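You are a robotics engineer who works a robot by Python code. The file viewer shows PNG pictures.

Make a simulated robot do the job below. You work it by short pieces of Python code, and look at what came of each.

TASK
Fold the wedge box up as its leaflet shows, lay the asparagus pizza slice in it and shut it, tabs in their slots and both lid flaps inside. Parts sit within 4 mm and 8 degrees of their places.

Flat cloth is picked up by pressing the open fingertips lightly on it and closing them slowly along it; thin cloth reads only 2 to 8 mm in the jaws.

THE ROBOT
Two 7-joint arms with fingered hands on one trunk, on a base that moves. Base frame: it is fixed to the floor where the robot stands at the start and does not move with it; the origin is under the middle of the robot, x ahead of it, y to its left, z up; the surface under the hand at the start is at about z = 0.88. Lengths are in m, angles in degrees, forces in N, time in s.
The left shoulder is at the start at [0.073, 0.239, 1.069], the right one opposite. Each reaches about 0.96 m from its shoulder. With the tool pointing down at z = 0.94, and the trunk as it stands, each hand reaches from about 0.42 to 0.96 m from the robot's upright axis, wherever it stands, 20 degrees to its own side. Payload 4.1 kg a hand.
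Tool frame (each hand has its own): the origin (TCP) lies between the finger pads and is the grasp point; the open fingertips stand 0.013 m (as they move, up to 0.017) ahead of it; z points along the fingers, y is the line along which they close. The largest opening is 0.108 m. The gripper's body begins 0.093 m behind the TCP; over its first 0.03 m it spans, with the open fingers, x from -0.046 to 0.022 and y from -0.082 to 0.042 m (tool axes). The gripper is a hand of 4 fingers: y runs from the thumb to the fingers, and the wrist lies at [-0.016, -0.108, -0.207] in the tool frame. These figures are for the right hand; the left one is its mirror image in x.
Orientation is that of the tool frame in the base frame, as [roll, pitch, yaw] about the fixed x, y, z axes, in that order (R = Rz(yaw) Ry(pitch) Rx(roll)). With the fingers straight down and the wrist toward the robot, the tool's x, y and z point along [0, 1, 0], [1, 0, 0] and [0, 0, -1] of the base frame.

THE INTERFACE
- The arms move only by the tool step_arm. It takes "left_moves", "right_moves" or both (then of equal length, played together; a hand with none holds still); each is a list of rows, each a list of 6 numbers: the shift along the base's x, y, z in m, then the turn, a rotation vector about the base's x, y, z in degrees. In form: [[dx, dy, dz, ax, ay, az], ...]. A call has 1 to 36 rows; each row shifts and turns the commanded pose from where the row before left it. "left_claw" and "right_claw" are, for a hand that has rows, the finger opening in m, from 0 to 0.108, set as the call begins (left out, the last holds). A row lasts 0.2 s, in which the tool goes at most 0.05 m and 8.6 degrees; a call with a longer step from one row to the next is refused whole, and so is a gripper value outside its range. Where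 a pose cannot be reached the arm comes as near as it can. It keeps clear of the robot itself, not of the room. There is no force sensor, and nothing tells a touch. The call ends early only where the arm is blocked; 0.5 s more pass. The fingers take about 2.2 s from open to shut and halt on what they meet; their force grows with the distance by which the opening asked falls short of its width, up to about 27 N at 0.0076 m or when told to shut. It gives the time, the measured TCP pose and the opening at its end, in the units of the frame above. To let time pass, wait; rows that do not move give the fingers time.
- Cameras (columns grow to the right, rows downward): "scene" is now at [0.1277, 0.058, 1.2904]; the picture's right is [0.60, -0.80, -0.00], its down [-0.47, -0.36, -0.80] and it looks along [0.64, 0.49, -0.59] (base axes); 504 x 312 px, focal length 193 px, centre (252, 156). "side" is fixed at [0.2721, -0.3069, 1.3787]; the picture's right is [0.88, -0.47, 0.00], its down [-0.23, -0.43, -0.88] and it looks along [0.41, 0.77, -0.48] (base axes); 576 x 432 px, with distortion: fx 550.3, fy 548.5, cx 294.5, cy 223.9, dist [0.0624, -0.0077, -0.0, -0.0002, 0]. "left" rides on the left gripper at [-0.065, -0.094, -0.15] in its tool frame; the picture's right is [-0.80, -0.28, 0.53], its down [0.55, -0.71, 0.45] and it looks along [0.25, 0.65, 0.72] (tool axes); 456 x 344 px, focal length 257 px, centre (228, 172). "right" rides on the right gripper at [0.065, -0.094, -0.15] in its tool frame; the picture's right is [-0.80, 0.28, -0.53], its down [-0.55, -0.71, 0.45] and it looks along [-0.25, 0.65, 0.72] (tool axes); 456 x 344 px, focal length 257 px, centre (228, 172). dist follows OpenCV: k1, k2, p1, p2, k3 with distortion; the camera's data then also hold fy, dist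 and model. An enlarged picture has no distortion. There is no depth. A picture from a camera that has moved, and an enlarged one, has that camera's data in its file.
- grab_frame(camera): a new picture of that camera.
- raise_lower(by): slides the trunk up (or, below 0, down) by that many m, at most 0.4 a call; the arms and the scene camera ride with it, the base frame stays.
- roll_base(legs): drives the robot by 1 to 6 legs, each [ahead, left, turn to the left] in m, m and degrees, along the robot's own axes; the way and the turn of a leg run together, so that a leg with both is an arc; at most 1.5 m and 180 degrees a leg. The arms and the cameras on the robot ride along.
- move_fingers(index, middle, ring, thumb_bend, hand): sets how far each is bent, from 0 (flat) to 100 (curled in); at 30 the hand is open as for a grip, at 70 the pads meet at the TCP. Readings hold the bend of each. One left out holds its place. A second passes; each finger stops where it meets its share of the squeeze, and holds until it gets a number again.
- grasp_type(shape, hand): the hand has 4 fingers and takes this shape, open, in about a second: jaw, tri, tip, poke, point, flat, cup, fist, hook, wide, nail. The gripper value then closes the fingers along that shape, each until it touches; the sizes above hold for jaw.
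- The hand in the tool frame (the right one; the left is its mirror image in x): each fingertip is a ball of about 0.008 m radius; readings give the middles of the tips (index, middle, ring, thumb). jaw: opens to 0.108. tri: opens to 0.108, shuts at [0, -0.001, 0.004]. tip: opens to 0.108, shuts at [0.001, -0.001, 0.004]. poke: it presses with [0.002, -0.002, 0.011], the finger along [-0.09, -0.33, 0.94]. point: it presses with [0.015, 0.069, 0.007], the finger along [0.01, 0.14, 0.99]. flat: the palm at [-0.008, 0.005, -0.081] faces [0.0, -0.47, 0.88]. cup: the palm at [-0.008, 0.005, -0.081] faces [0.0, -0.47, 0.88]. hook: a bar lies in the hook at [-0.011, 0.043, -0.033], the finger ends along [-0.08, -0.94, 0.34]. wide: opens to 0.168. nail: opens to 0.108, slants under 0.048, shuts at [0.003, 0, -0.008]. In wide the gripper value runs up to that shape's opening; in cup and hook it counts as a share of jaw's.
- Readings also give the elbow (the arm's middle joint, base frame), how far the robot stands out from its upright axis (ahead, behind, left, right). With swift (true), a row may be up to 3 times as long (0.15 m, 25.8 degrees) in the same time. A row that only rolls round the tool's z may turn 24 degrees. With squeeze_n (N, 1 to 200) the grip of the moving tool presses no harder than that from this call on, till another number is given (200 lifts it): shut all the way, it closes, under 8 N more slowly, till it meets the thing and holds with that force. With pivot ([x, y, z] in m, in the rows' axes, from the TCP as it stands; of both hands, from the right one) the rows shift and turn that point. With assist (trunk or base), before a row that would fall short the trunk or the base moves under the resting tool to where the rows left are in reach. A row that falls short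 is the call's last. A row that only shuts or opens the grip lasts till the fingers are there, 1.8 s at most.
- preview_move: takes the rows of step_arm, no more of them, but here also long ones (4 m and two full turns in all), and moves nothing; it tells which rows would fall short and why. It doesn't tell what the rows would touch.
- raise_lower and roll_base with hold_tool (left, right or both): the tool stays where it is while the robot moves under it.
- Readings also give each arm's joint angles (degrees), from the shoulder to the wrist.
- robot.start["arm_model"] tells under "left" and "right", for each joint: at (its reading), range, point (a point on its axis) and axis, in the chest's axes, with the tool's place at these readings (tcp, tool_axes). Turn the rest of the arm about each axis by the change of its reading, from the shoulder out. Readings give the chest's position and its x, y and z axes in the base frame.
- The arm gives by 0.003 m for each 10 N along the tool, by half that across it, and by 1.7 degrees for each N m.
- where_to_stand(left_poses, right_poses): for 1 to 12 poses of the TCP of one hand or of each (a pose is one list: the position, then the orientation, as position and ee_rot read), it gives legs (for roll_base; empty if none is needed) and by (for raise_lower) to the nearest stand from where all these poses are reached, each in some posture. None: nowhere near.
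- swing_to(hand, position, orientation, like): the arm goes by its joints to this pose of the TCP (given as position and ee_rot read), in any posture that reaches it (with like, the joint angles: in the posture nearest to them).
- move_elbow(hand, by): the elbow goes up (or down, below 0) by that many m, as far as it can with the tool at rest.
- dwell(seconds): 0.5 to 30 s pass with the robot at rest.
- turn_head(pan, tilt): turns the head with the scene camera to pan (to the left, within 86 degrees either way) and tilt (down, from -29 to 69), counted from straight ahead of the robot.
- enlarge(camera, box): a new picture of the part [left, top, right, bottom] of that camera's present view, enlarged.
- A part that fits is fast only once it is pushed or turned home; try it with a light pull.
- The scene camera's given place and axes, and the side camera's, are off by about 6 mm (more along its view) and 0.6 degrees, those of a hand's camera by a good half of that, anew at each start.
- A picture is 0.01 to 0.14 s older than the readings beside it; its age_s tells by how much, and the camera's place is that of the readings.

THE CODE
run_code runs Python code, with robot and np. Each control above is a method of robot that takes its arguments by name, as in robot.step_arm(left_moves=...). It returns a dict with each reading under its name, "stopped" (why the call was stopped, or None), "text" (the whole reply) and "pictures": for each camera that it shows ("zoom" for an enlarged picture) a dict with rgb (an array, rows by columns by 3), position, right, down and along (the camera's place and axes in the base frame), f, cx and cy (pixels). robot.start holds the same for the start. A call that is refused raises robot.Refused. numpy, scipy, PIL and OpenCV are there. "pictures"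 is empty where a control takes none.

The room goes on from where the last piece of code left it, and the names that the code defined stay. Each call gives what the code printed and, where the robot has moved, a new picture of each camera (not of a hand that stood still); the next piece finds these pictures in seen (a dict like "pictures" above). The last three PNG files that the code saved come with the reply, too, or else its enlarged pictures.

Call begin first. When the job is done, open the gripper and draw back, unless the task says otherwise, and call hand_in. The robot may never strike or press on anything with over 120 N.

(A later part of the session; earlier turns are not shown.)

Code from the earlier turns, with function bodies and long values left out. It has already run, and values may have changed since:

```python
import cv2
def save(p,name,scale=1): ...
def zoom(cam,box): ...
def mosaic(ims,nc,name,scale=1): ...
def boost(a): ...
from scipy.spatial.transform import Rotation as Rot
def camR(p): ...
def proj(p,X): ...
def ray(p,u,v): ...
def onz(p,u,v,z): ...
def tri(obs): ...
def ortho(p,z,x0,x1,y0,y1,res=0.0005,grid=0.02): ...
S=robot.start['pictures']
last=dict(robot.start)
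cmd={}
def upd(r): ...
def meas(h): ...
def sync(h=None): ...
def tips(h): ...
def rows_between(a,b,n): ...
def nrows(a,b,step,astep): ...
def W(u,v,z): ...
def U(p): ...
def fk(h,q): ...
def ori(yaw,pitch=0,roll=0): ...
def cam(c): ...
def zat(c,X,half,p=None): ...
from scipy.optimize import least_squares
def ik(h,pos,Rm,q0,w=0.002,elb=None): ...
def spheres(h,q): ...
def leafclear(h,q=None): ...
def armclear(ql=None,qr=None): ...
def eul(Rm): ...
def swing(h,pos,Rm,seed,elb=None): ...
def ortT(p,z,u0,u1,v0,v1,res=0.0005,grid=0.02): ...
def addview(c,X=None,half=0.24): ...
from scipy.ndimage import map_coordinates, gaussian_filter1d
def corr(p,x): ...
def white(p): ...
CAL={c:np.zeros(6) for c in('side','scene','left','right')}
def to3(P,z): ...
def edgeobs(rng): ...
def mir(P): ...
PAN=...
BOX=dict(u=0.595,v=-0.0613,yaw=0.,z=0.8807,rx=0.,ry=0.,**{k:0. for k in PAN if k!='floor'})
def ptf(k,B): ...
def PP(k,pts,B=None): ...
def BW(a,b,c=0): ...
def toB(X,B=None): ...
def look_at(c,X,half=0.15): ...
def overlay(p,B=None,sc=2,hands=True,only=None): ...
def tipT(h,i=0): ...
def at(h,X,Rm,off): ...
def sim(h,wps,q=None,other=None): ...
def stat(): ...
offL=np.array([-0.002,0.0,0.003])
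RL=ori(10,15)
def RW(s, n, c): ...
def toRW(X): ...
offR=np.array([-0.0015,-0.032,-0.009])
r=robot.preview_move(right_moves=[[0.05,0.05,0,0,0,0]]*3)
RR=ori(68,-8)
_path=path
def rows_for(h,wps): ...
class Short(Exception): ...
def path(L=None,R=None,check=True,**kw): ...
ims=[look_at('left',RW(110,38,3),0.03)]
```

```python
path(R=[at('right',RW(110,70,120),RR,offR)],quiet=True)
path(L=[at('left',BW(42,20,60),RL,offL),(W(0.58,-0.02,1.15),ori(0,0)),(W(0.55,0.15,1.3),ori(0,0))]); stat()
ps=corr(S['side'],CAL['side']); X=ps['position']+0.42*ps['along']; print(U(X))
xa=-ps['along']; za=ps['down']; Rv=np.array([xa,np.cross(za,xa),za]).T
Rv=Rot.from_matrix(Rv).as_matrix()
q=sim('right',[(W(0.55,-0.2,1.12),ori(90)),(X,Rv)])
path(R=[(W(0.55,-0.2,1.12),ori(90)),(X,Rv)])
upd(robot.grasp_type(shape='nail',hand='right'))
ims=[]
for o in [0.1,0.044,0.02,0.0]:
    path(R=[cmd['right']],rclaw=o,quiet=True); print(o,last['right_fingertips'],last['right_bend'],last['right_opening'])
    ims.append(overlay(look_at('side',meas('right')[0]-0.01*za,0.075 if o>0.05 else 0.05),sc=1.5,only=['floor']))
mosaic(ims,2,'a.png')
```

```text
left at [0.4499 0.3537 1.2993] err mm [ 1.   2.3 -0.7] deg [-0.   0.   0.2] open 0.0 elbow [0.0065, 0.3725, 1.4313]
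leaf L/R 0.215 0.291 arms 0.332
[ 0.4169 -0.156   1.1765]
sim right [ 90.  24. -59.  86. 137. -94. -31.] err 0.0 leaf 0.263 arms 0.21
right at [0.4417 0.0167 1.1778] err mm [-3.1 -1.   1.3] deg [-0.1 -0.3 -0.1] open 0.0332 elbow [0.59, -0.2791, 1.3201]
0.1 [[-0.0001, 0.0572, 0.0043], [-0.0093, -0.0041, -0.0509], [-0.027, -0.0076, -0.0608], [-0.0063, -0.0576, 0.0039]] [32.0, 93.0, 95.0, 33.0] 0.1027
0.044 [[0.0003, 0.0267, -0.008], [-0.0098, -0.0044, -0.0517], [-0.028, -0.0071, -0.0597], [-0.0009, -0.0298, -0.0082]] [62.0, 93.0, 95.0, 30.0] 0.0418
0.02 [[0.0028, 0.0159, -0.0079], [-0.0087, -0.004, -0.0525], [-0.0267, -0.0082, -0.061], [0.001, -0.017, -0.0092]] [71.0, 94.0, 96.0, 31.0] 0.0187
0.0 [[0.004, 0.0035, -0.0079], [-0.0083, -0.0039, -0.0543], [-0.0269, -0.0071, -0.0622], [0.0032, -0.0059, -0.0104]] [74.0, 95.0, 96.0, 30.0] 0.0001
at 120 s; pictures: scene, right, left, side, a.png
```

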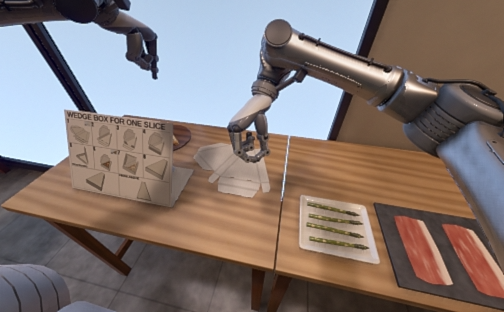

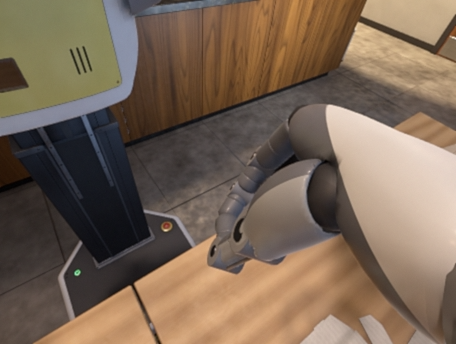

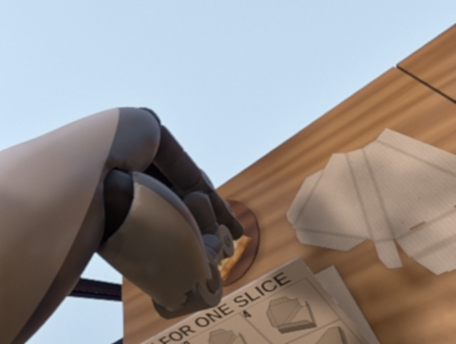

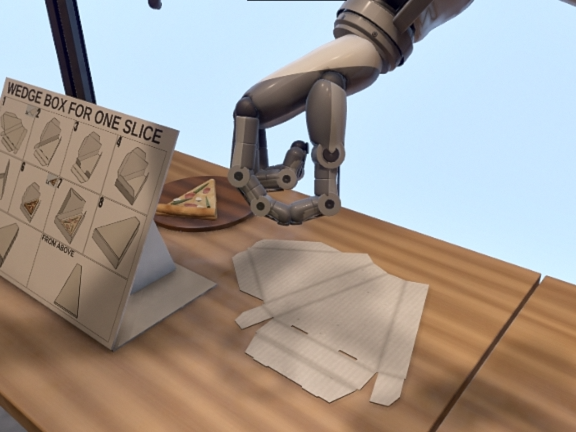

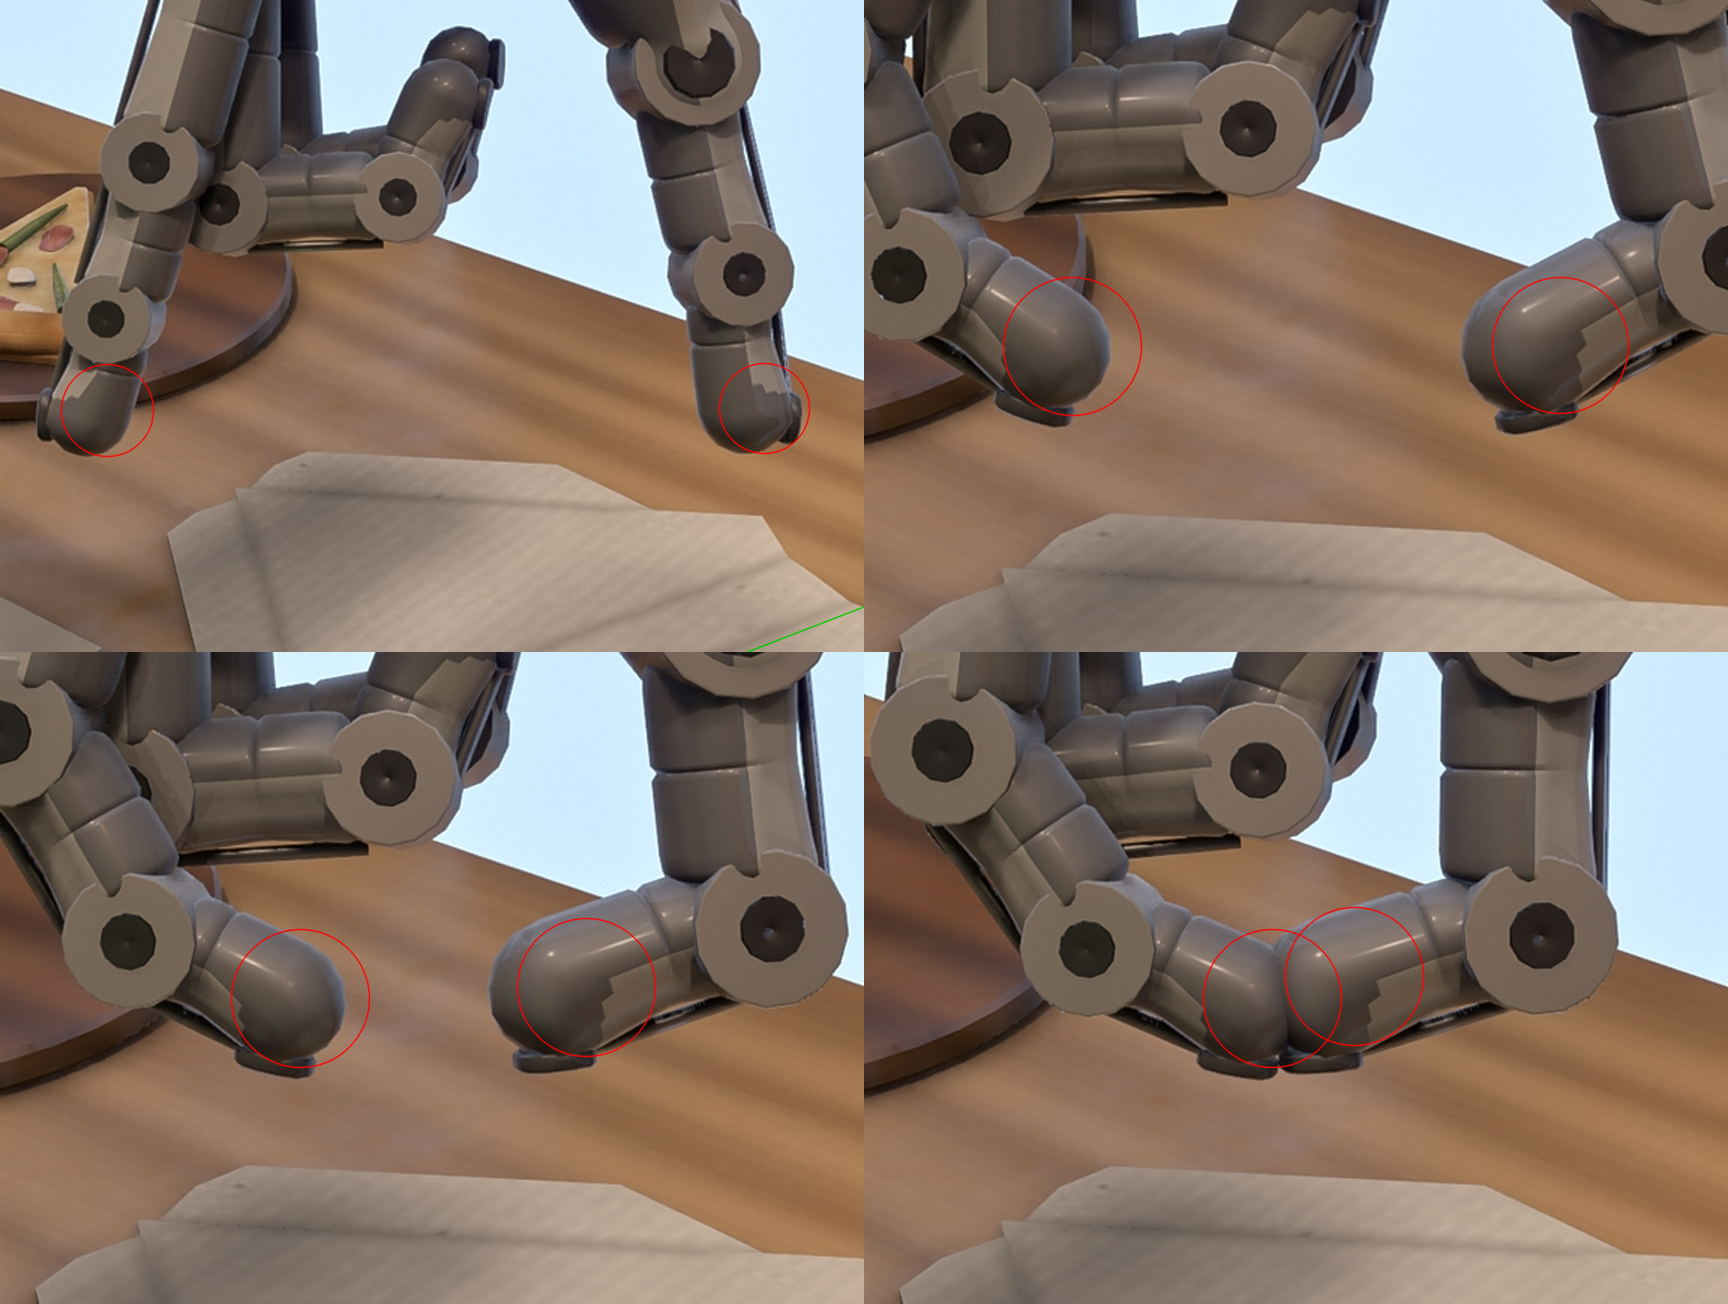

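```python
from matplotlib.path import Path as MPath
```

```text
Traceback (most recent call last):
  File "code23", line 1, in <module>
    from matplotlib.path import Path as MPath
ModuleNotFoundError: No module named 'matplotlib'
at 120 s; pictures: none, as the robot has not moved
```

```python
def inpoly(P,poly):
    poly=np.array(poly,float); x,y=P[:,0],P[:,1]; ins=np.zeros(len(P),bool)
    for (x1,y1),(x2,y2) in zip(poly,np.roll(poly,-1,0)):
        ins^=((y1>y)!=(y2>y))&(x<(x2-x1)*(y-y1)/(y2-y1+1e-12)+x1)
    return ins
def online(a,b,h):
    h0,h1=np.array(h,float); d=(h1-h0)/np.linalg.norm(h1-h0)
    return all(abs((np.array(q)-h0)@[-d[1],d[0]])<1.5 for q in(a,b))
EDG=[]
for k,(par,hg,poly) in PAN.items():
    for a,b in zip(poly,poly[1:]+poly[:1]):
        L=np.linalg.norm(np.subtract(a,b))
        if L<10: continue
        if hg and online(a,b,hg): EDG.append((k,a,b,k)); continue
        ch=[c for c in PAN if PAN[c][0]==k and online(a,b,PAN[c][1])]
        if ch and ch[0]!='fs': continue
        if ch: a,b=((234,73),(211.4,108.4))
        EDG.append((k,a,b,None))
def samples(B):
    out=[]
    for k,a,b,hk in EDG:
        if hk and abs(B[hk])<35: continue
        a,b=np.array(a,float),np.array(b,float); L=np.linalg.norm(b-a); n=max(2,int(L/9))
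        for t in (np.arange(n)+.5)/n: out.append((k,a+(b-a)*t,(b-a)/L))
    return out
def visible(p,X,ks,B):
    vis=np.ones(len(X),bool); o=p['position']
    for k in PAN:
        Rm,t=ptf(k,B); ol=(o-t)@Rm*1000; Xl=(X-t)@Rm*1000
        s=ol[2]/(ol[2]-Xl[:,2]+1e-9); H=ol+(Xl-ol)*s[:,None]
        dist=(1-s)*np.linalg.norm(Xl-ol,axis=1)
        vis&=~((s>0)&(dist>2.5)&inpoly(H,PAN[k][2])&(ks!=k))
    return vis
def fit(ps,keys,B=None,rngs=(8,5,3,2),verbose=True,skip=()):
    B=dict(B or BOX); sc=np.array([0.001 if k in('u','v','z') else 1. for k in keys])
    labs=[cv2.GaussianBlur(cv2.cvtColor(p['rgb'],cv2.COLOR_RGB2LAB).astype(np.float32),(0,0),0.8) for p in ps]
    for rng in rngs:
        sm=[s for s in samples(B) if s[0] not in skip]; ks=np.array([s[0] for s in sm]); P=np.array([s[1] for s in sm]); D=np.array([s[2] for s in sm])
        def pts(B,P):
            X=np.zeros((len(P),3))
            for k in set(ks): X[ks==k]=PP(k,P[ks==k],B)
            return X
        X=pts(B,P); X2=pts(B,P+D); obs=[]
        for p,lab in zip(ps,labs):
            uv=proj(p,X); t=proj(p,X2)-uv; t/=np.linalg.norm(t,axis=1)[:,None]+1e-9; n=np.c_[-t[:,1],t[:,0]]
            dep=(X-p['position'])@p['along']; ppm=p['f']/np.maximum(dep,0.01)/1000
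            s=np.linspace(-rng,rng,41); Q=uv[:,None]+n[:,None]*(s[None,:,None]*ppm[:,None,None])
            H,Wd=lab.shape[:2]; ok=visible(p,X,ks,B)&(dep>0.03)&(Q.min((1,2))>2)&(Q[...,0].max(1)<Wd-2)&(Q[...,1].max(1)<H-2)
            def prof(off): return sum(np.stack([map_coordinates(lab[...,c],[(Q+n[:,None]*off+t[:,None]*w)[...,1]-.5,(Q+n[:,None]*off+t[:,None]*w)[...,0]-.5],order=1) for c in range(3)],-1) for w in(-3,0,3))/3
            A1,A2=prof(1.2),prof(-1.2); G=np.linalg.norm((A1-A2)*[0.6,1.5,2.],axis=-1)
            j=(G*np.exp(-0.5*(s/rng)**2)).argmax(1); i=np.arange(len(j))
            ok&=(G[i,j]>4)&(j>0)&(j<40)&(np.maximum(A1[i,j,0],A2[i,j,0])>95)
            obs.append((ok,Q[i,j],n,ppm))
        x0=np.array([B[k] for k in keys])/sc
        def res(x):
            X=pts(dict(B,**dict(zip(keys,x*sc))),P)
            return np.concatenate([(((proj(p,X)-q)*n).sum(1)/ppm)[ok] for p,(ok,q,n,ppm) in zip(ps,obs)]+[(x-x0)*0.02])
        so=least_squares(res,x0,loss='cauchy',f_scale=max(0.5,rng/5),max_nfev=15); B.update(zip(keys,map(float,so.x*sc)))
    if verbose: print({k:round(B[k],4 if k in('u','v','z') else 1) for k in keys},'n',len(so.fun),'med',np.median(abs(so.fun)).round(2))
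    return B
upd(robot.grasp_type(shape='tip',hand='right'))
path(R=[(W(0.55,-0.25,1.15),ori(80)),(W(0.60,-0.22,1.1),ori(30))],rclaw=0.06)
ps=[look_at(c,BW(80,30),0.26) for c in('side','scene','left','right')]
BOX=fit(ps,['u','v','yaw'])
mosaic([overlay(p,sc=1.4,hands=False) for p in ps],2,'a.png')
save(ortT(look_at('scene',W(0.5,-0.1,0.88),0.5),0.881,0.26,0.85,-0.42,0.28,res=0.0006),'b.png')
```

```text
right at [0.6372 0.0286 1.1011] err mm [-1.2 -1.1  1.1] deg [0.  0.2 0. ] open 0.0622 elbow [0.6158, -0.4133, 1.3088]
{'u': 0.5952, 'v': -0.0557, 'yaw': 0.1} n 484 med 0.29
at 124 s; pictures: scene, right, side, a.png, b.png
```

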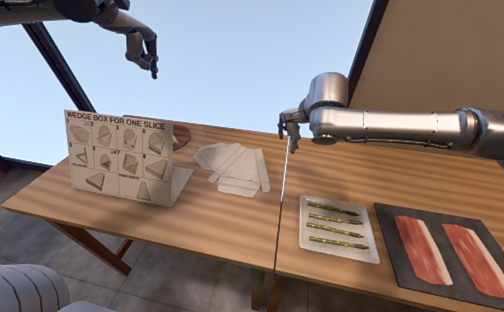

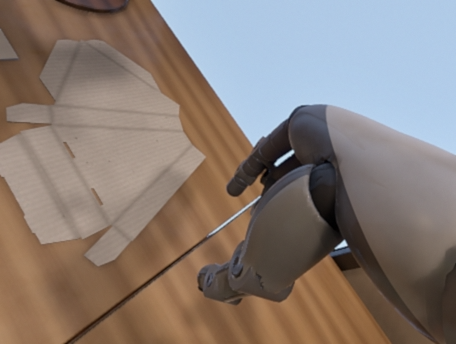

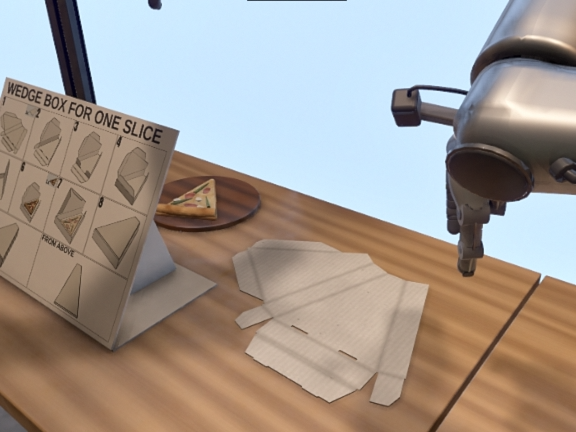

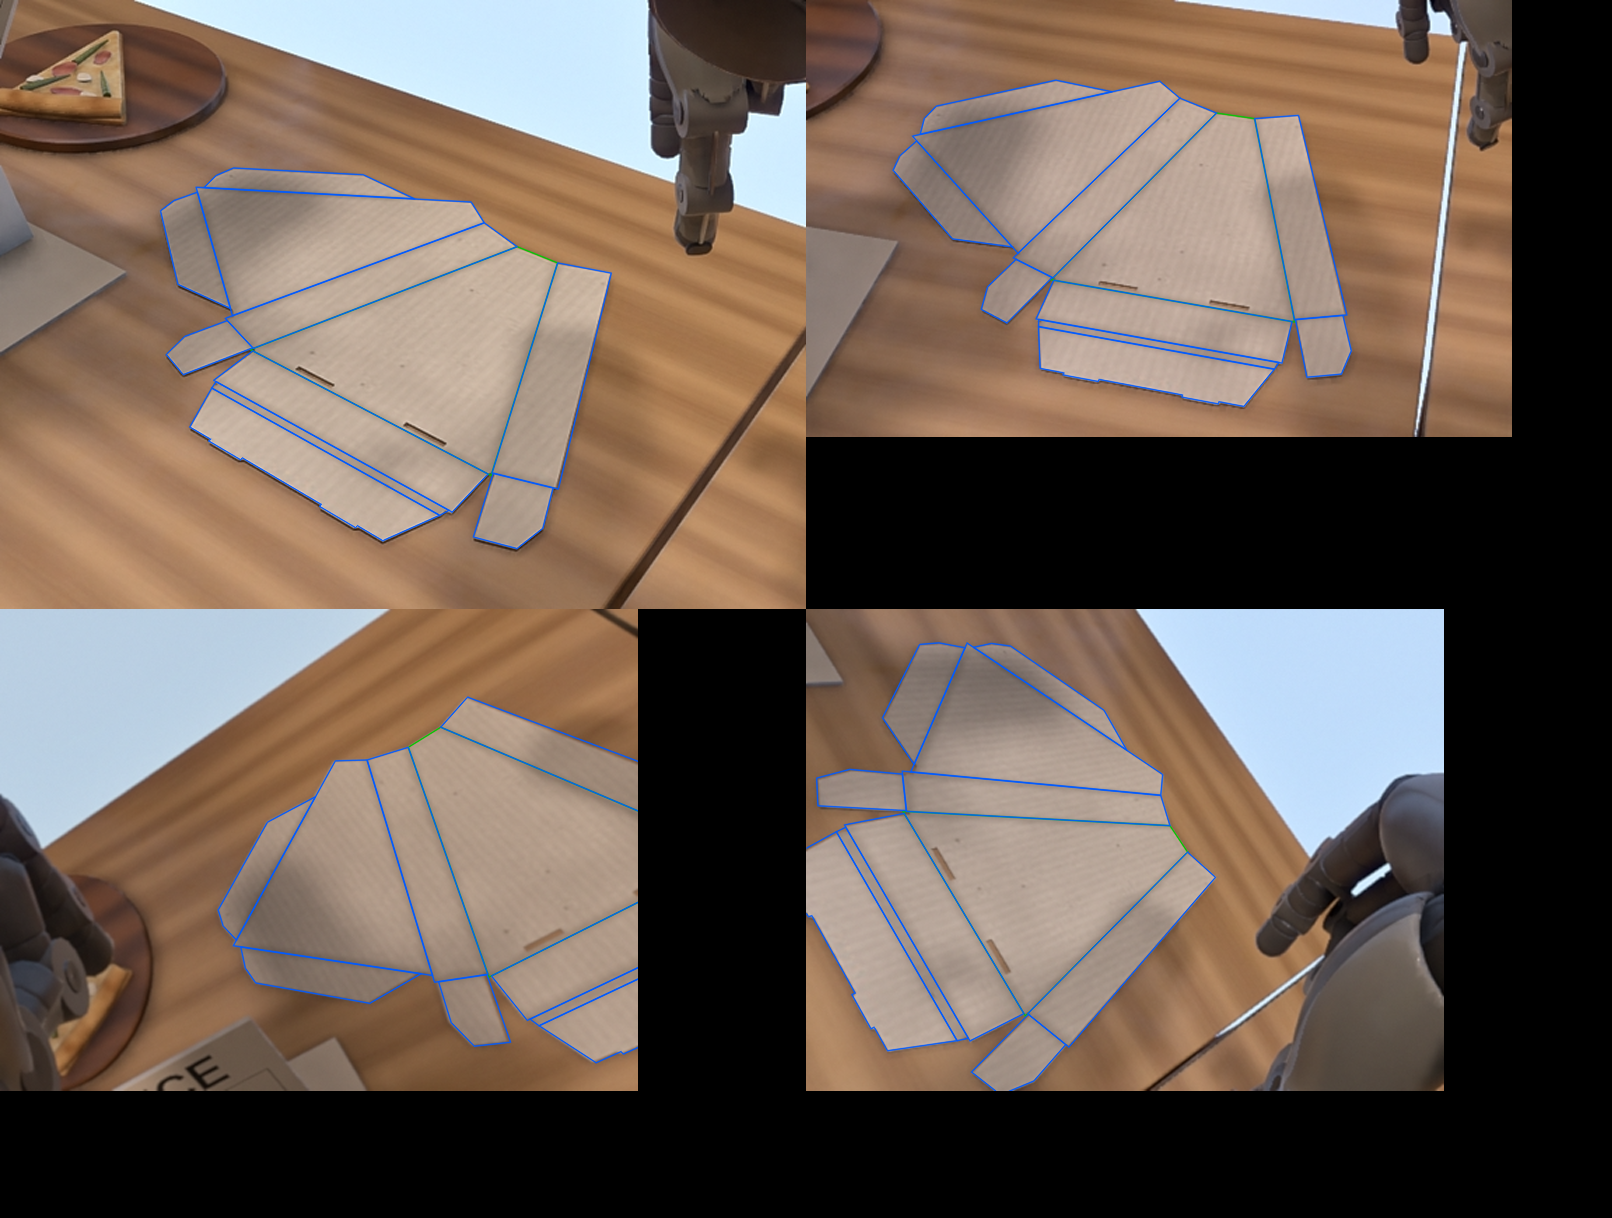

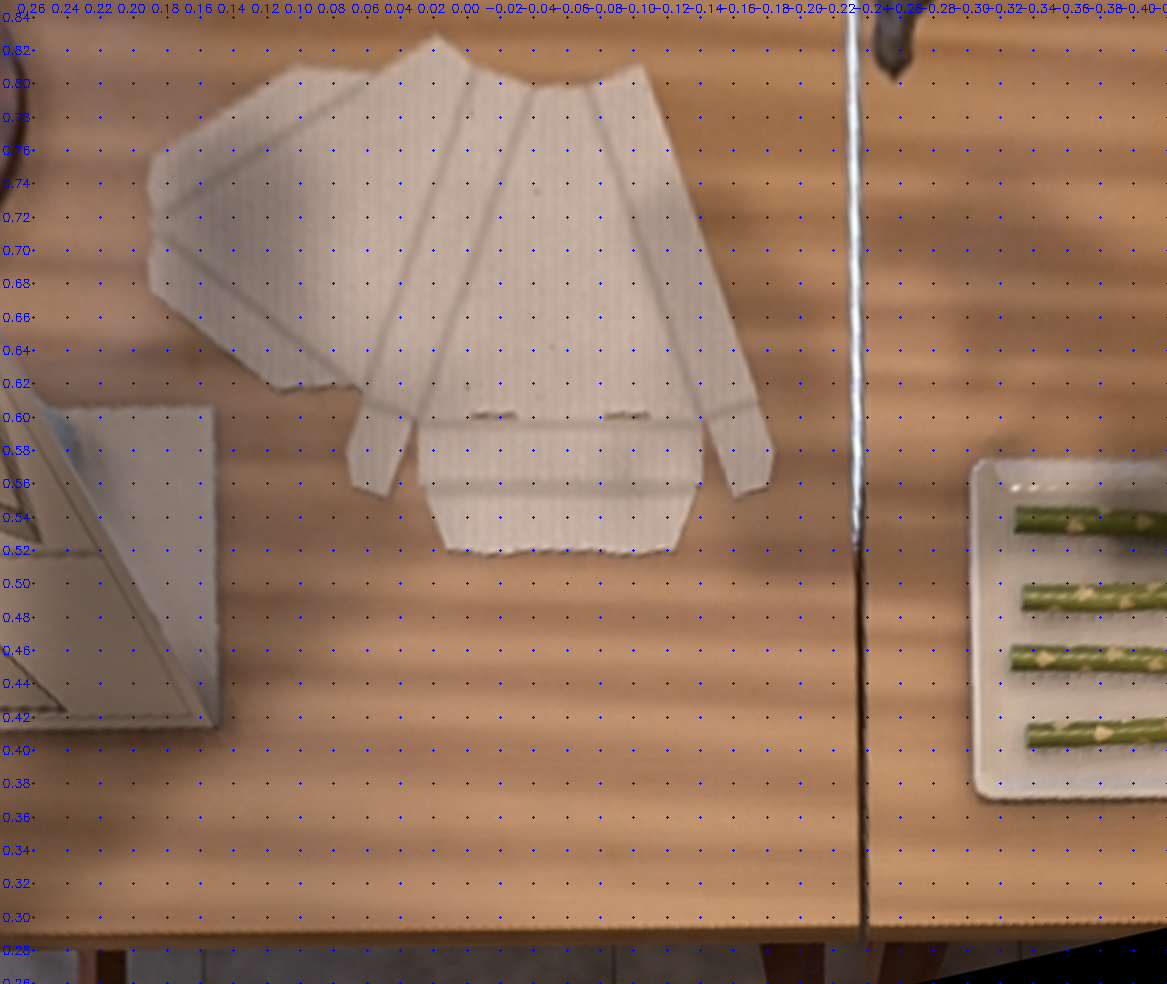

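```python
print(last['right_fingertips'])
RD=ori(20,0)
def down(h,X,Rm,off,cs,i=0):
    for c in cs:
        path(**{h[0].upper():[at(h,X+[0,0,c/1000],Rm,off)]},quiet=True); print(c,toB(tips(h)[[0,3]]).round(1).tolist(),((meas(h)[0]-cmd[h][0])*1000).round(1))
offD=np.array([-0.002,0,0.004])
path(R=[at('right',BW(100,5,40),RD,offD)]); stat()
down('right',BW(100,5,0),RD,offD,[14,10,7,5])
p0=cmd['right'][0]
path(R=[(p0+W(0,-0.03,0),RD)],step=0.006)
ps=[look_at(c,BW(80,0),0.26) for c in('side','scene','left')]
B=fit(ps,['u','v','yaw'],dict(BOX,v=BOX['v']-0.028))
mosaic([overlay(p,B,sc=1.4,hands=False) for p in ps],2,'a.png')
```

```text
[[0.0, 0.0379, 0.0046], [-0.0085, -0.0044, -0.0501], [-0.0262, -0.0074, -0.06], [-0.0039, -0.0381, 0.0026]]
right at [0.6581 0.2228 0.9277] err mm [-1.  -1.5  2.2] deg [0.1 0.1 0.2] open 0.0629 elbow [0.54, -0.2007, 1.1961]
leaf L/R 0.216 0.138 arms 0.283
14 [[133.5, 19.3, 14.4], [63.5, -10.5, 16.4]] [-1.1 -1.1  1. ]
10 [[133.5, 19.5, 10.8], [63.4, -10.2, 12.6]] [-1.2 -0.9  1.3]
7 [[133.7, 18.5, 9.4], [63.7, -11.2, 11.2]] [-0.6 -1.7  2.9]
5 [[132.1, 17.8, 9.7], [63.7, -11.1, 10.7]] [-0.7 -1.6  4.6]
right at [0.6698 0.1978 0.8935] err mm [-0.9  1.2  3. ] deg [ 0.5 -0.1  0.3] open 0.0464 elbow [0.5486, -0.2238, 1.1754]
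{'u': 0.5957, 'v': -0.072, 'yaw': -0.5} n 120 med 0.59
at 131 s; pictures: scene, right, side, a.png
```

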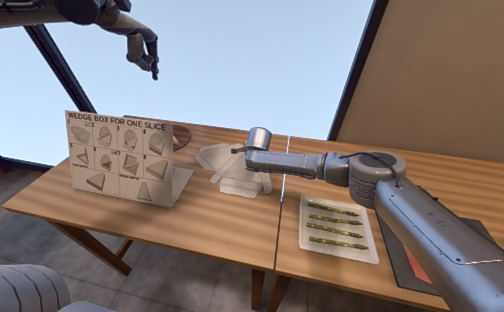

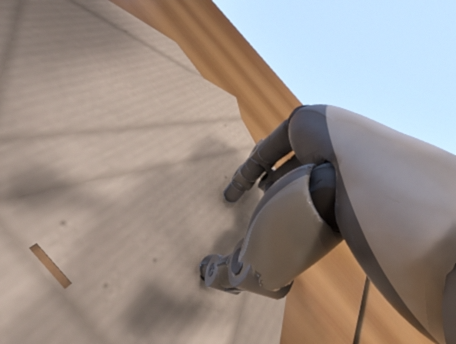

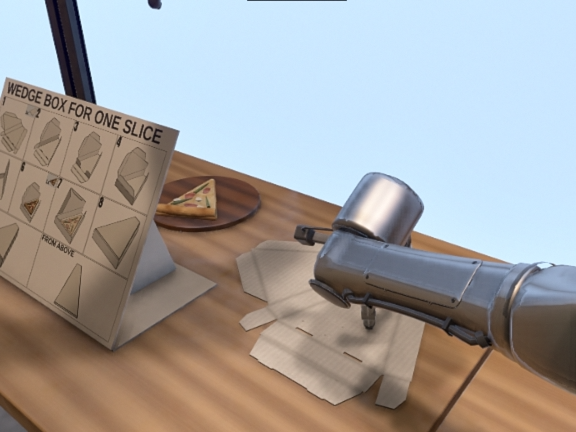

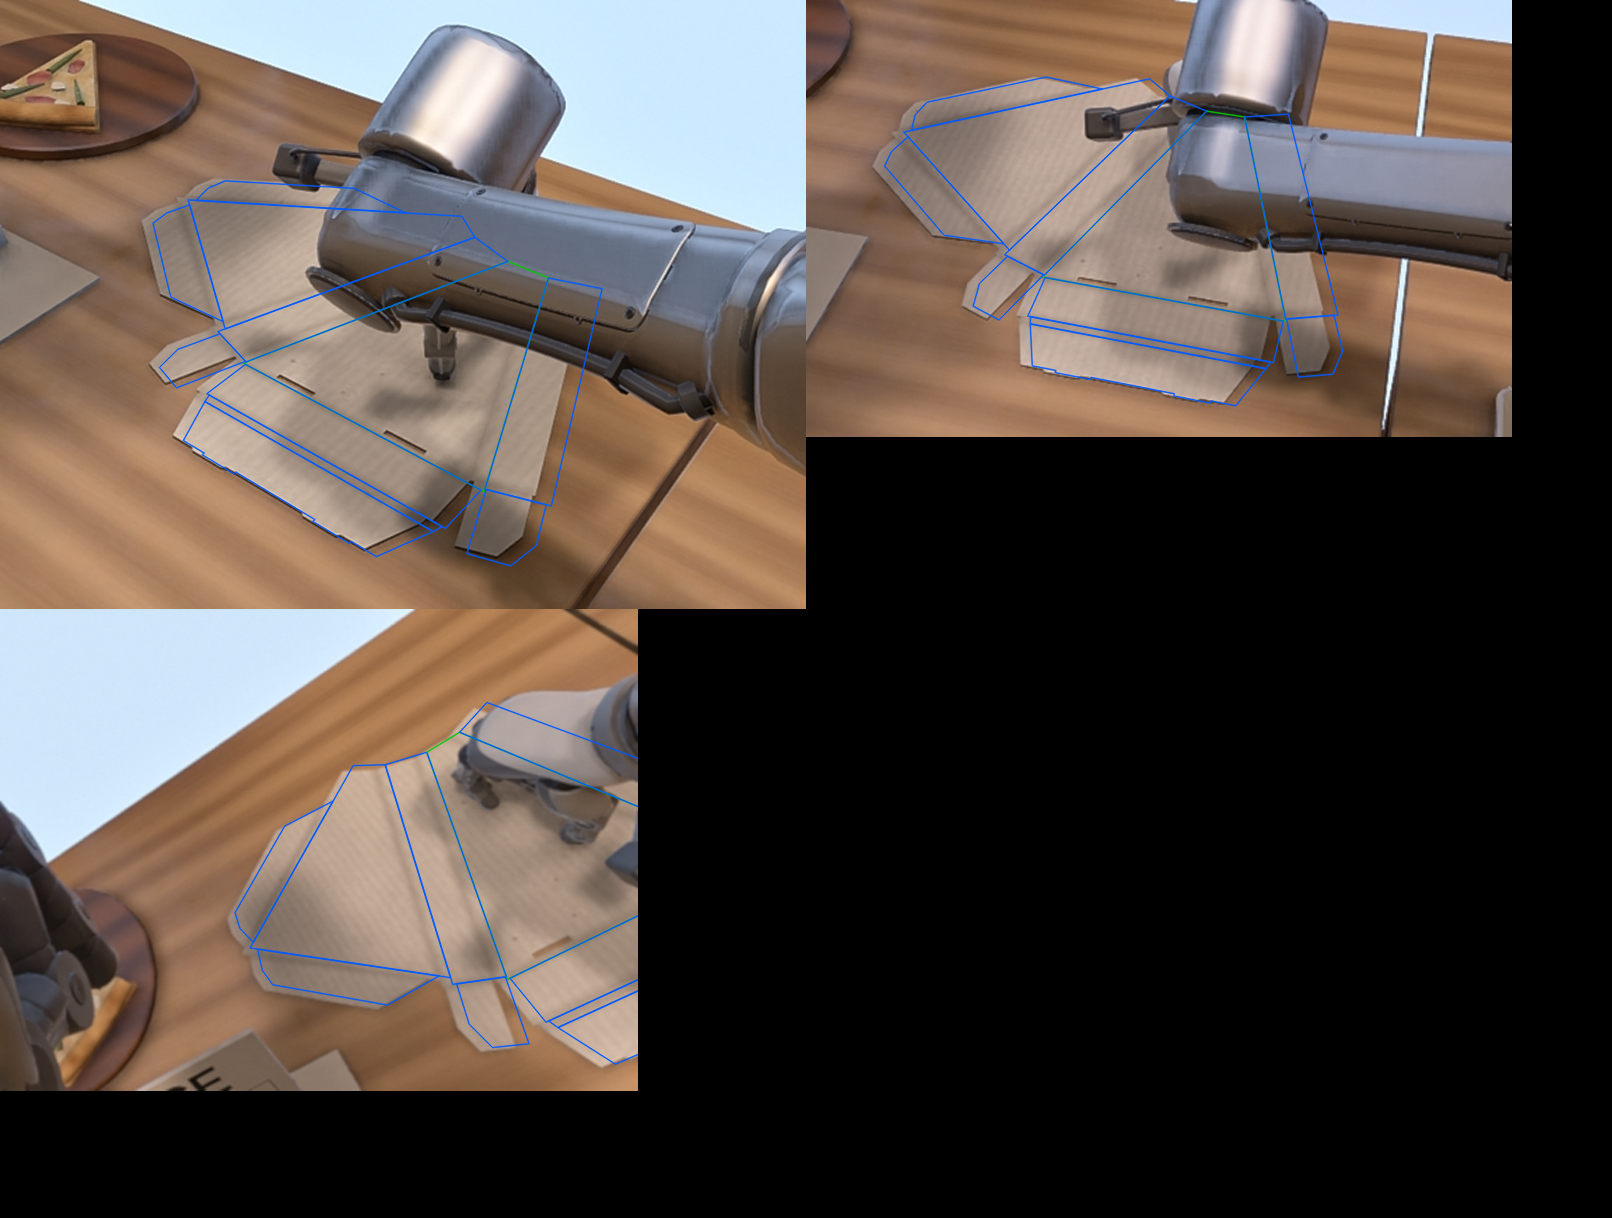

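```python
path(R=[(cmd['right'][0]+[0,0,0.1],RD),(W(0.55,-0.2,1.12),ori(90)),(X:=ps0['position']+0.42*ps0['along'] if (ps0:=corr(S['side'],CAL['side'])) else None,Rv)])
def toolgrid(p,h,sc=1.5,x=0.0):
    im=overlay(p,sc=sc,only=['floor'],hands=False); P,Rm=meas(h)
    for y in np.arange(-0.10,0.141,0.02):
        for z in np.arange(-0.14,0.041,0.02):
            uv=proj(p,P+Rm@[x,y,z])*sc; cv2.circle(im,tuple(np.round(uv).astype(int).tolist()),4 if abs(y)+abs(z)<1e-6 else 2,(255,0,0) if abs(y)<1e-6 or abs(z)<1e-6 else (0,0,255),-1)
    return im
ims=[]; SH={}
for sh in ['jaw','flat','point','poke','hook','cup']:
    upd(robot.grasp_type(shape=sh,hand='right')); upd(robot.dwell(seconds=0.7)); print(sh,last['right_fingertips'],last['right_bend']); SH[sh]=np.array(last['right_fingertips'])
    ims.append(toolgrid(look_at('side',meas('right')[0]+meas('right')[1]@[0,0.02,-0.055],0.13),'right',1.3))
mosaic(ims,2,'a.png')
```

```text
right at [0.443  0.0173 1.1772] err mm [-1.8 -0.4  0.7] deg [-0.2 -0.  -0.2] open 0.0607 elbow [0.5911, -0.2761, 1.3304]
jaw [[0.0098, 0.0616, 0.0038], [-0.009, 0.0614, 0.004], [-0.0275, 0.0619, 0.0002], [-0.0068, -0.0613, 0.0017]] [30.0, 30.0, 30.0, 31.0]
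flat [[0.0123, 0.1, -0.0206], [-0.0108, 0.114, -0.0212], [-0.0346, 0.1032, -0.0214], [0.0135, 0.0543, -0.0304]] [2.0, 0.0, 1.0, 30.0]
point [[0.0148, 0.0681, 0.0006], [-0.0109, -0.0064, -0.0604], [-0.0273, -0.0105, -0.0675], [0.0111, 0.0334, -0.0287]] [28.0, 99.0, 100.0, 99.0]
poke [[0.0026, -0.0008, 0.003], [-0.0098, -0.0048, -0.0508], [-0.0272, -0.0084, -0.0599], [0.0065, -0.0027, -0.044]] [72.0, 93.0, 95.0, 100.0]
hook [[0.0104, 0.0534, -0.0134], [-0.0115, 0.0398, -0.011], [-0.0316, 0.0344, -0.017], [0.0126, 0.0466, -0.024]] [41.0, 52.0, 58.0, 79.0]
cup [[0.0206, 0.1063, -0.0306], [-0.0106, 0.1151, -0.0212], [-0.0412, 0.109, -0.0309], [0.0102, 0.0372, -0.0146]] [0.0, 0.0, 0.0, 78.0]
at 148 s; pictures: scene, right, side, a.png
```

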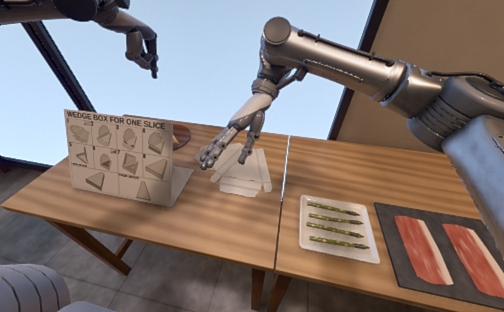

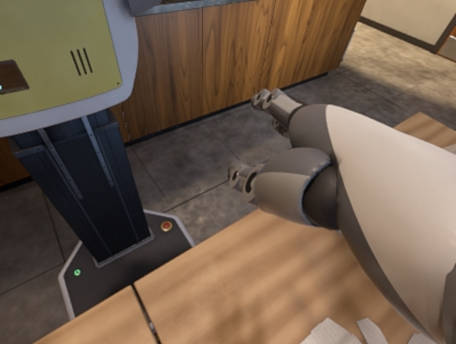

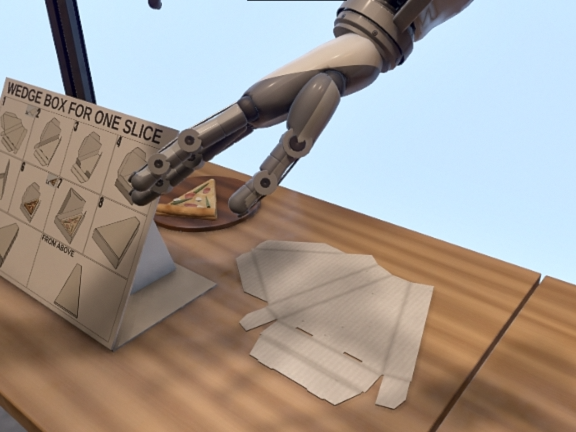

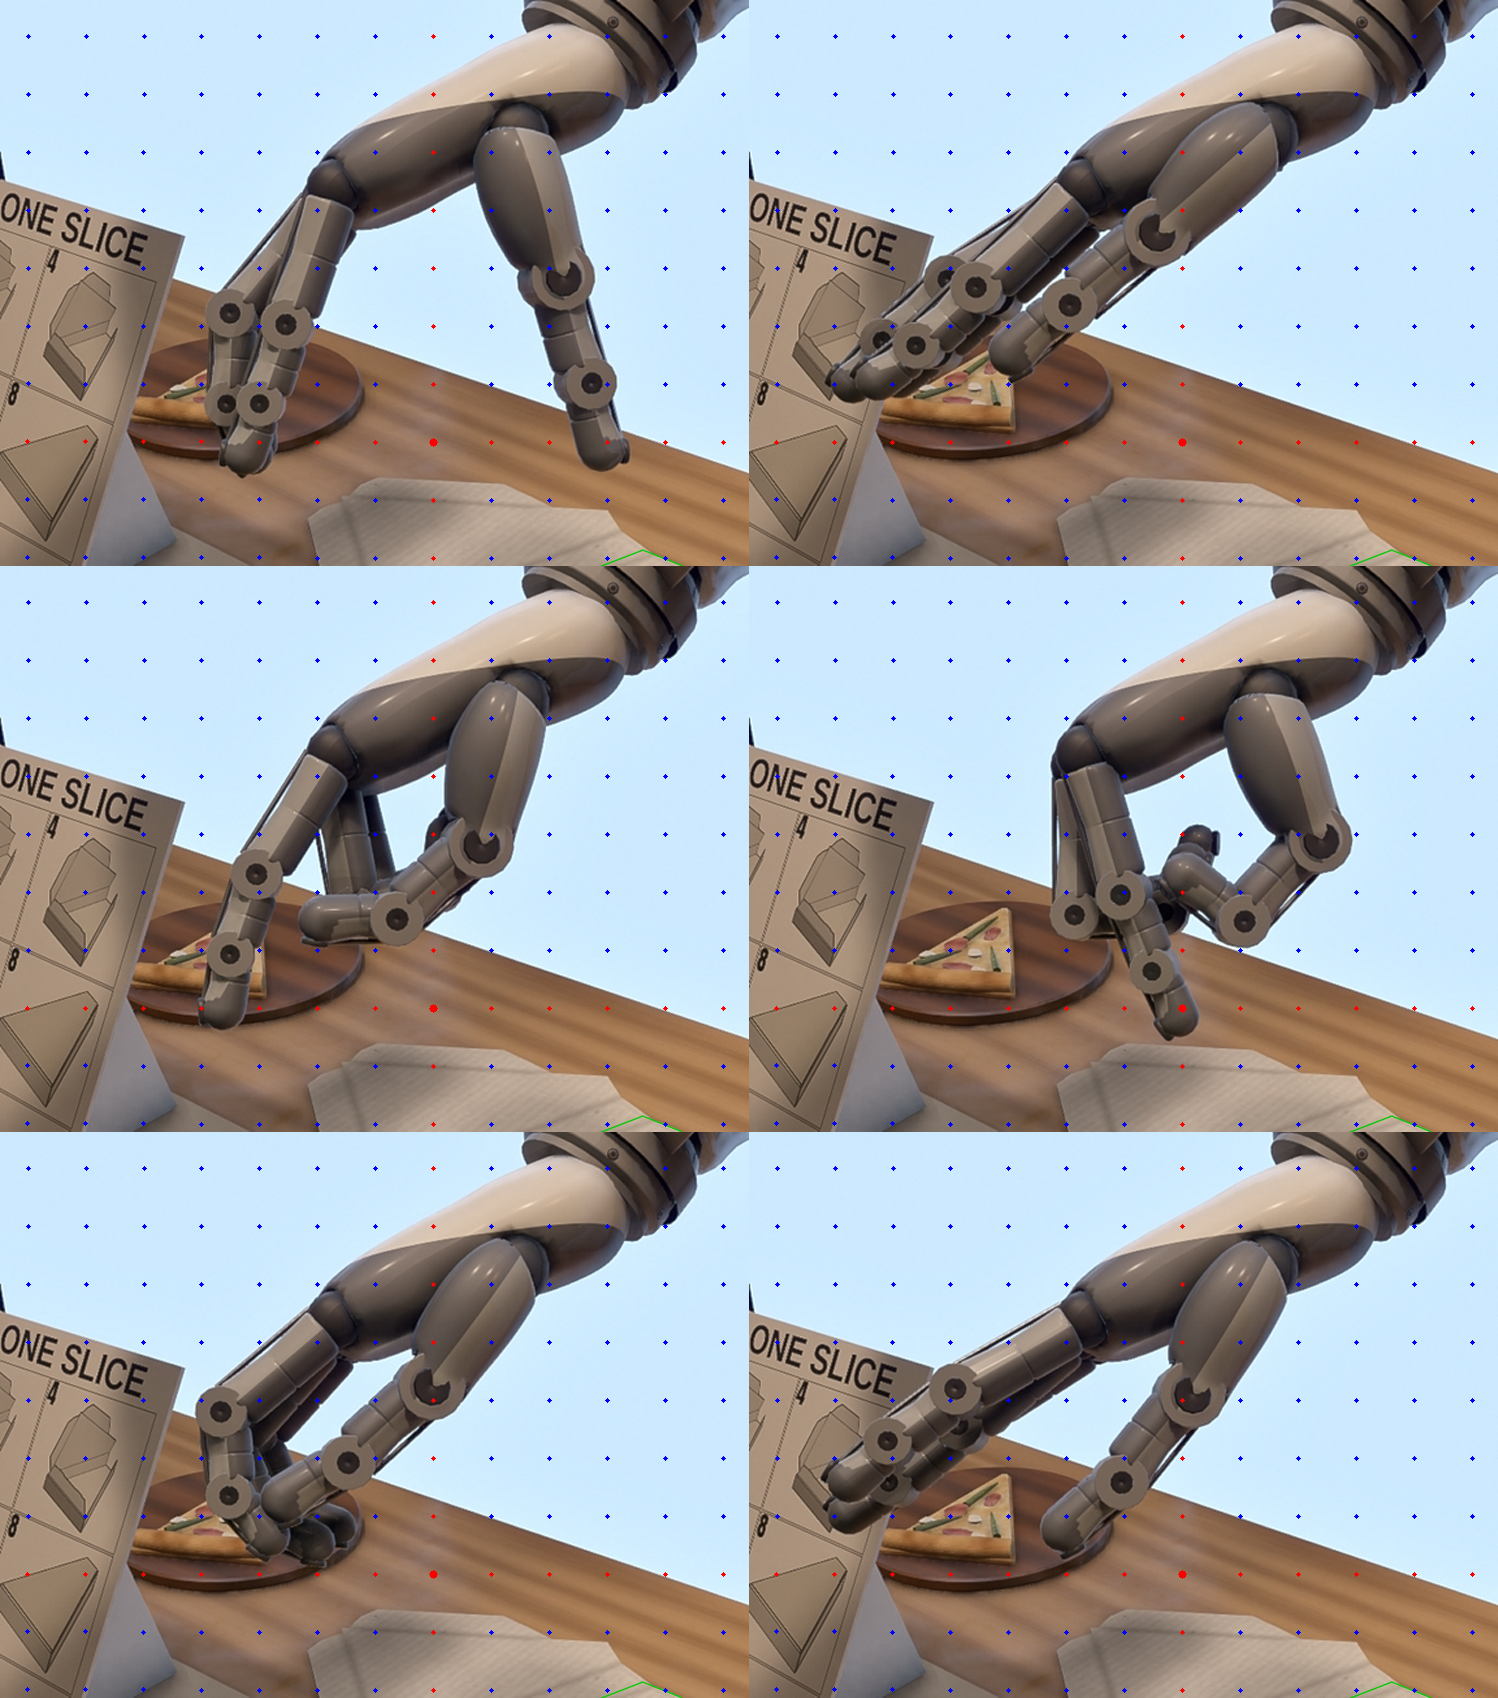

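```python
upd(robot.grasp_type(shape='flat',hand='right'))
path(R=[(W(0.52,-0.22,1.12),ori(80)),(W(0.58,-0.18,1.05),ori(20,-5))])
ps=[look_at(c,BW(80,30),0.26) for c in('side','scene','left')]
BOX=fit(ps,['u','v','yaw'],dict(BOX,v=-0.064))
RD=ori(20,-3); offF=np.array([-0.011,0.106,-0.021])
path(R=[at('right',BW(90,10,40),RD,offF)]); stat()
def down(h,X,Rm,off,cs,idx=(0,1,2)):
    for c in cs:
        path(**{h[0].upper():[at(h,X+[0,0,c/1000],Rm,off)]},quiet=True); print(c,toB(tips(h))[list(idx),2].round(1).tolist(),((meas(h)[0]-cmd[h][0])*1000).round(1))
down('right',BW(90,10,0),RD,offF,[14,10,7,5])
p0=cmd['right'][0]
path(R=[(p0+W(0,-0.03,0),RD)],step=0.006); print(last['right_fingertips'])
ps=[look_at(c,BW(80,0),0.26) for c in('side','scene','left')]
B=fit(ps,['u','v','yaw'],dict(BOX,v=BOX['v']-0.025))
mosaic([overlay(p,B,sc=1.2,hands=False) for p in ps],3,'a.png')
```

```text
right at [0.6028 0.0576 1.0523] err mm [-1.6 -1.2  2.3] deg [-0.1 -0.4  0. ] open 0.0 elbow [0.6125, -0.3499, 1.3089]
{'u': 0.5958, 'v': -0.0634, 'yaw': -0.0} n 359 med 0.2
right at [0.5649 0.1513 0.908 ] err mm [-2.1 -0.6  1.9] deg [-0.3  0.2 -0.1] open 0.0 elbow [0.5734, -0.2543, 1.2024]
leaf L/R 0.216 0.171 arms 0.314
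14 [20.7, 15.4, 19.8] [-0.8 -0.1  1.7]
10 [17.6, 12.3, 16.7] [-1.7 -0.4  2.6]
7 [14.0, 8.7, 13.1] [-1.   0.1  2. ]
5 [13.9, 8.4, 13.0] [-2.   1.1  3.4]
right at [0.5754 0.1236 0.8722] err mm [-3.2 -0.6  1.1] deg [-0.  -0.1  0.1] open 0.0 elbow [0.5768, -0.2821, 1.1802]
[[0.0131, 0.1038, -0.0264], [-0.0111, 0.1152, -0.0213], [-0.0346, 0.105, -0.0255], [0.0141, 0.0534, -0.0301]]
{'u': 0.5946, 'v': -0.0817, 'yaw': -2.8} n 284 med 0.2
at 159 s; pictures: scene, right, side
```

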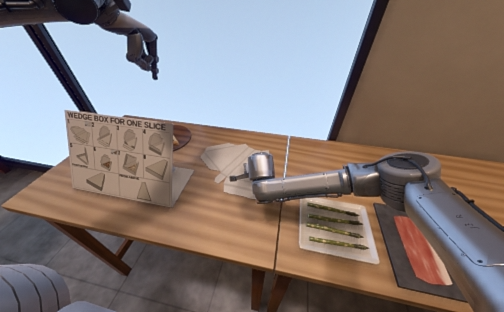

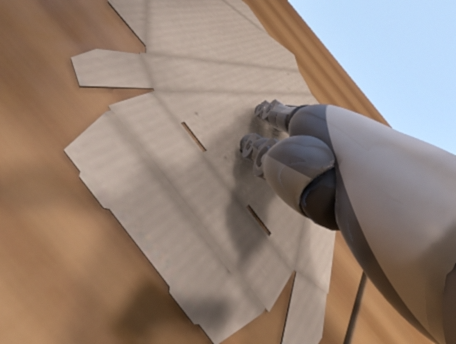

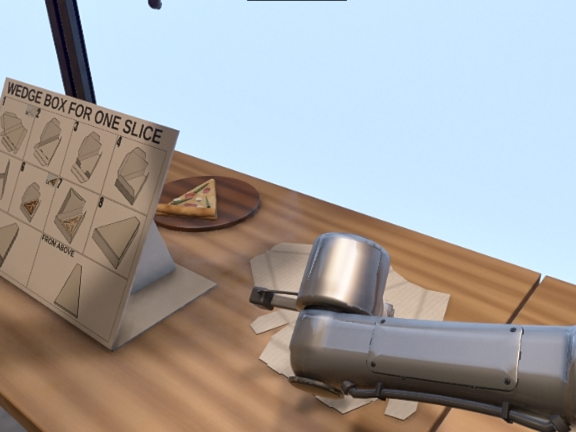

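```python
BOX=B
upd(robot.move_fingers(index=9,ring=9,hand='right')); print(last['right_fingertips'],toB(tips('right'))[:,2])
def dragto(h,u,v,yaw,step=0.008,frac=1):
    """carry the box rigidly to this pose"""
    o0=W(BOX['u'],BOX['v'],0); o1=W(u,v,0); p,Rm=cmd[h]
    dy=yaw-BOX['yaw']; n=max(1,int(abs(dy)/5)+1); wps=[]
    for t in np.arange(1,n+1)/n:
        Rz=Rot.from_euler('z',dy*t,degrees=True).as_matrix(); wps.append((o0+(o1-o0)*t+Rz@(p-o0),Rz@Rm))
    path(**{h[0].upper():wps},step=step,astep=3)
    return dict(BOX,u=u,v=v,yaw=yaw)
def check(B,cams=('side','scene','left','right'),keys=('u','v','yaw'),X=None,half=0.26,sc=1.4,rngs=(8,5,3,2),hands=False,name='a.png',skip=()):
    global ps
    X=PP('floor',[80,20,0],B) if X is None else X
    ps=[look_at(c,X,half) for c in cams]
    if keys: B=fit(ps,list(keys),B,rngs=rngs,skip=skip)
    mosaic([overlay(p,B,sc=sc,hands=hands) for p in ps],min(2,len(ps)),name); return B
B=dragto('right',0.57,-0.122,0)
BOX=check(B)
```

```text
[[0.0111, 0.0914, -0.0135], [-0.0118, 0.1137, -0.0202], [-0.0331, 0.092, -0.0134], [0.0141, 0.0534, -0.0301]] [ 7.6233 13.738   7.5837 25.2726]
right at [0.572  0.0788 0.8744] err mm [-1.1  1.3  3.3] deg [ 0.9 -0.7 -0.4] open 0.0273 elbow [0.5926, -0.3244, 1.1832]
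{'u': 0.5703, 'v': -0.114, 'yaw': -2.5} n 355 med 0.22
at 162 s; pictures: scene, right, side, a.png
```

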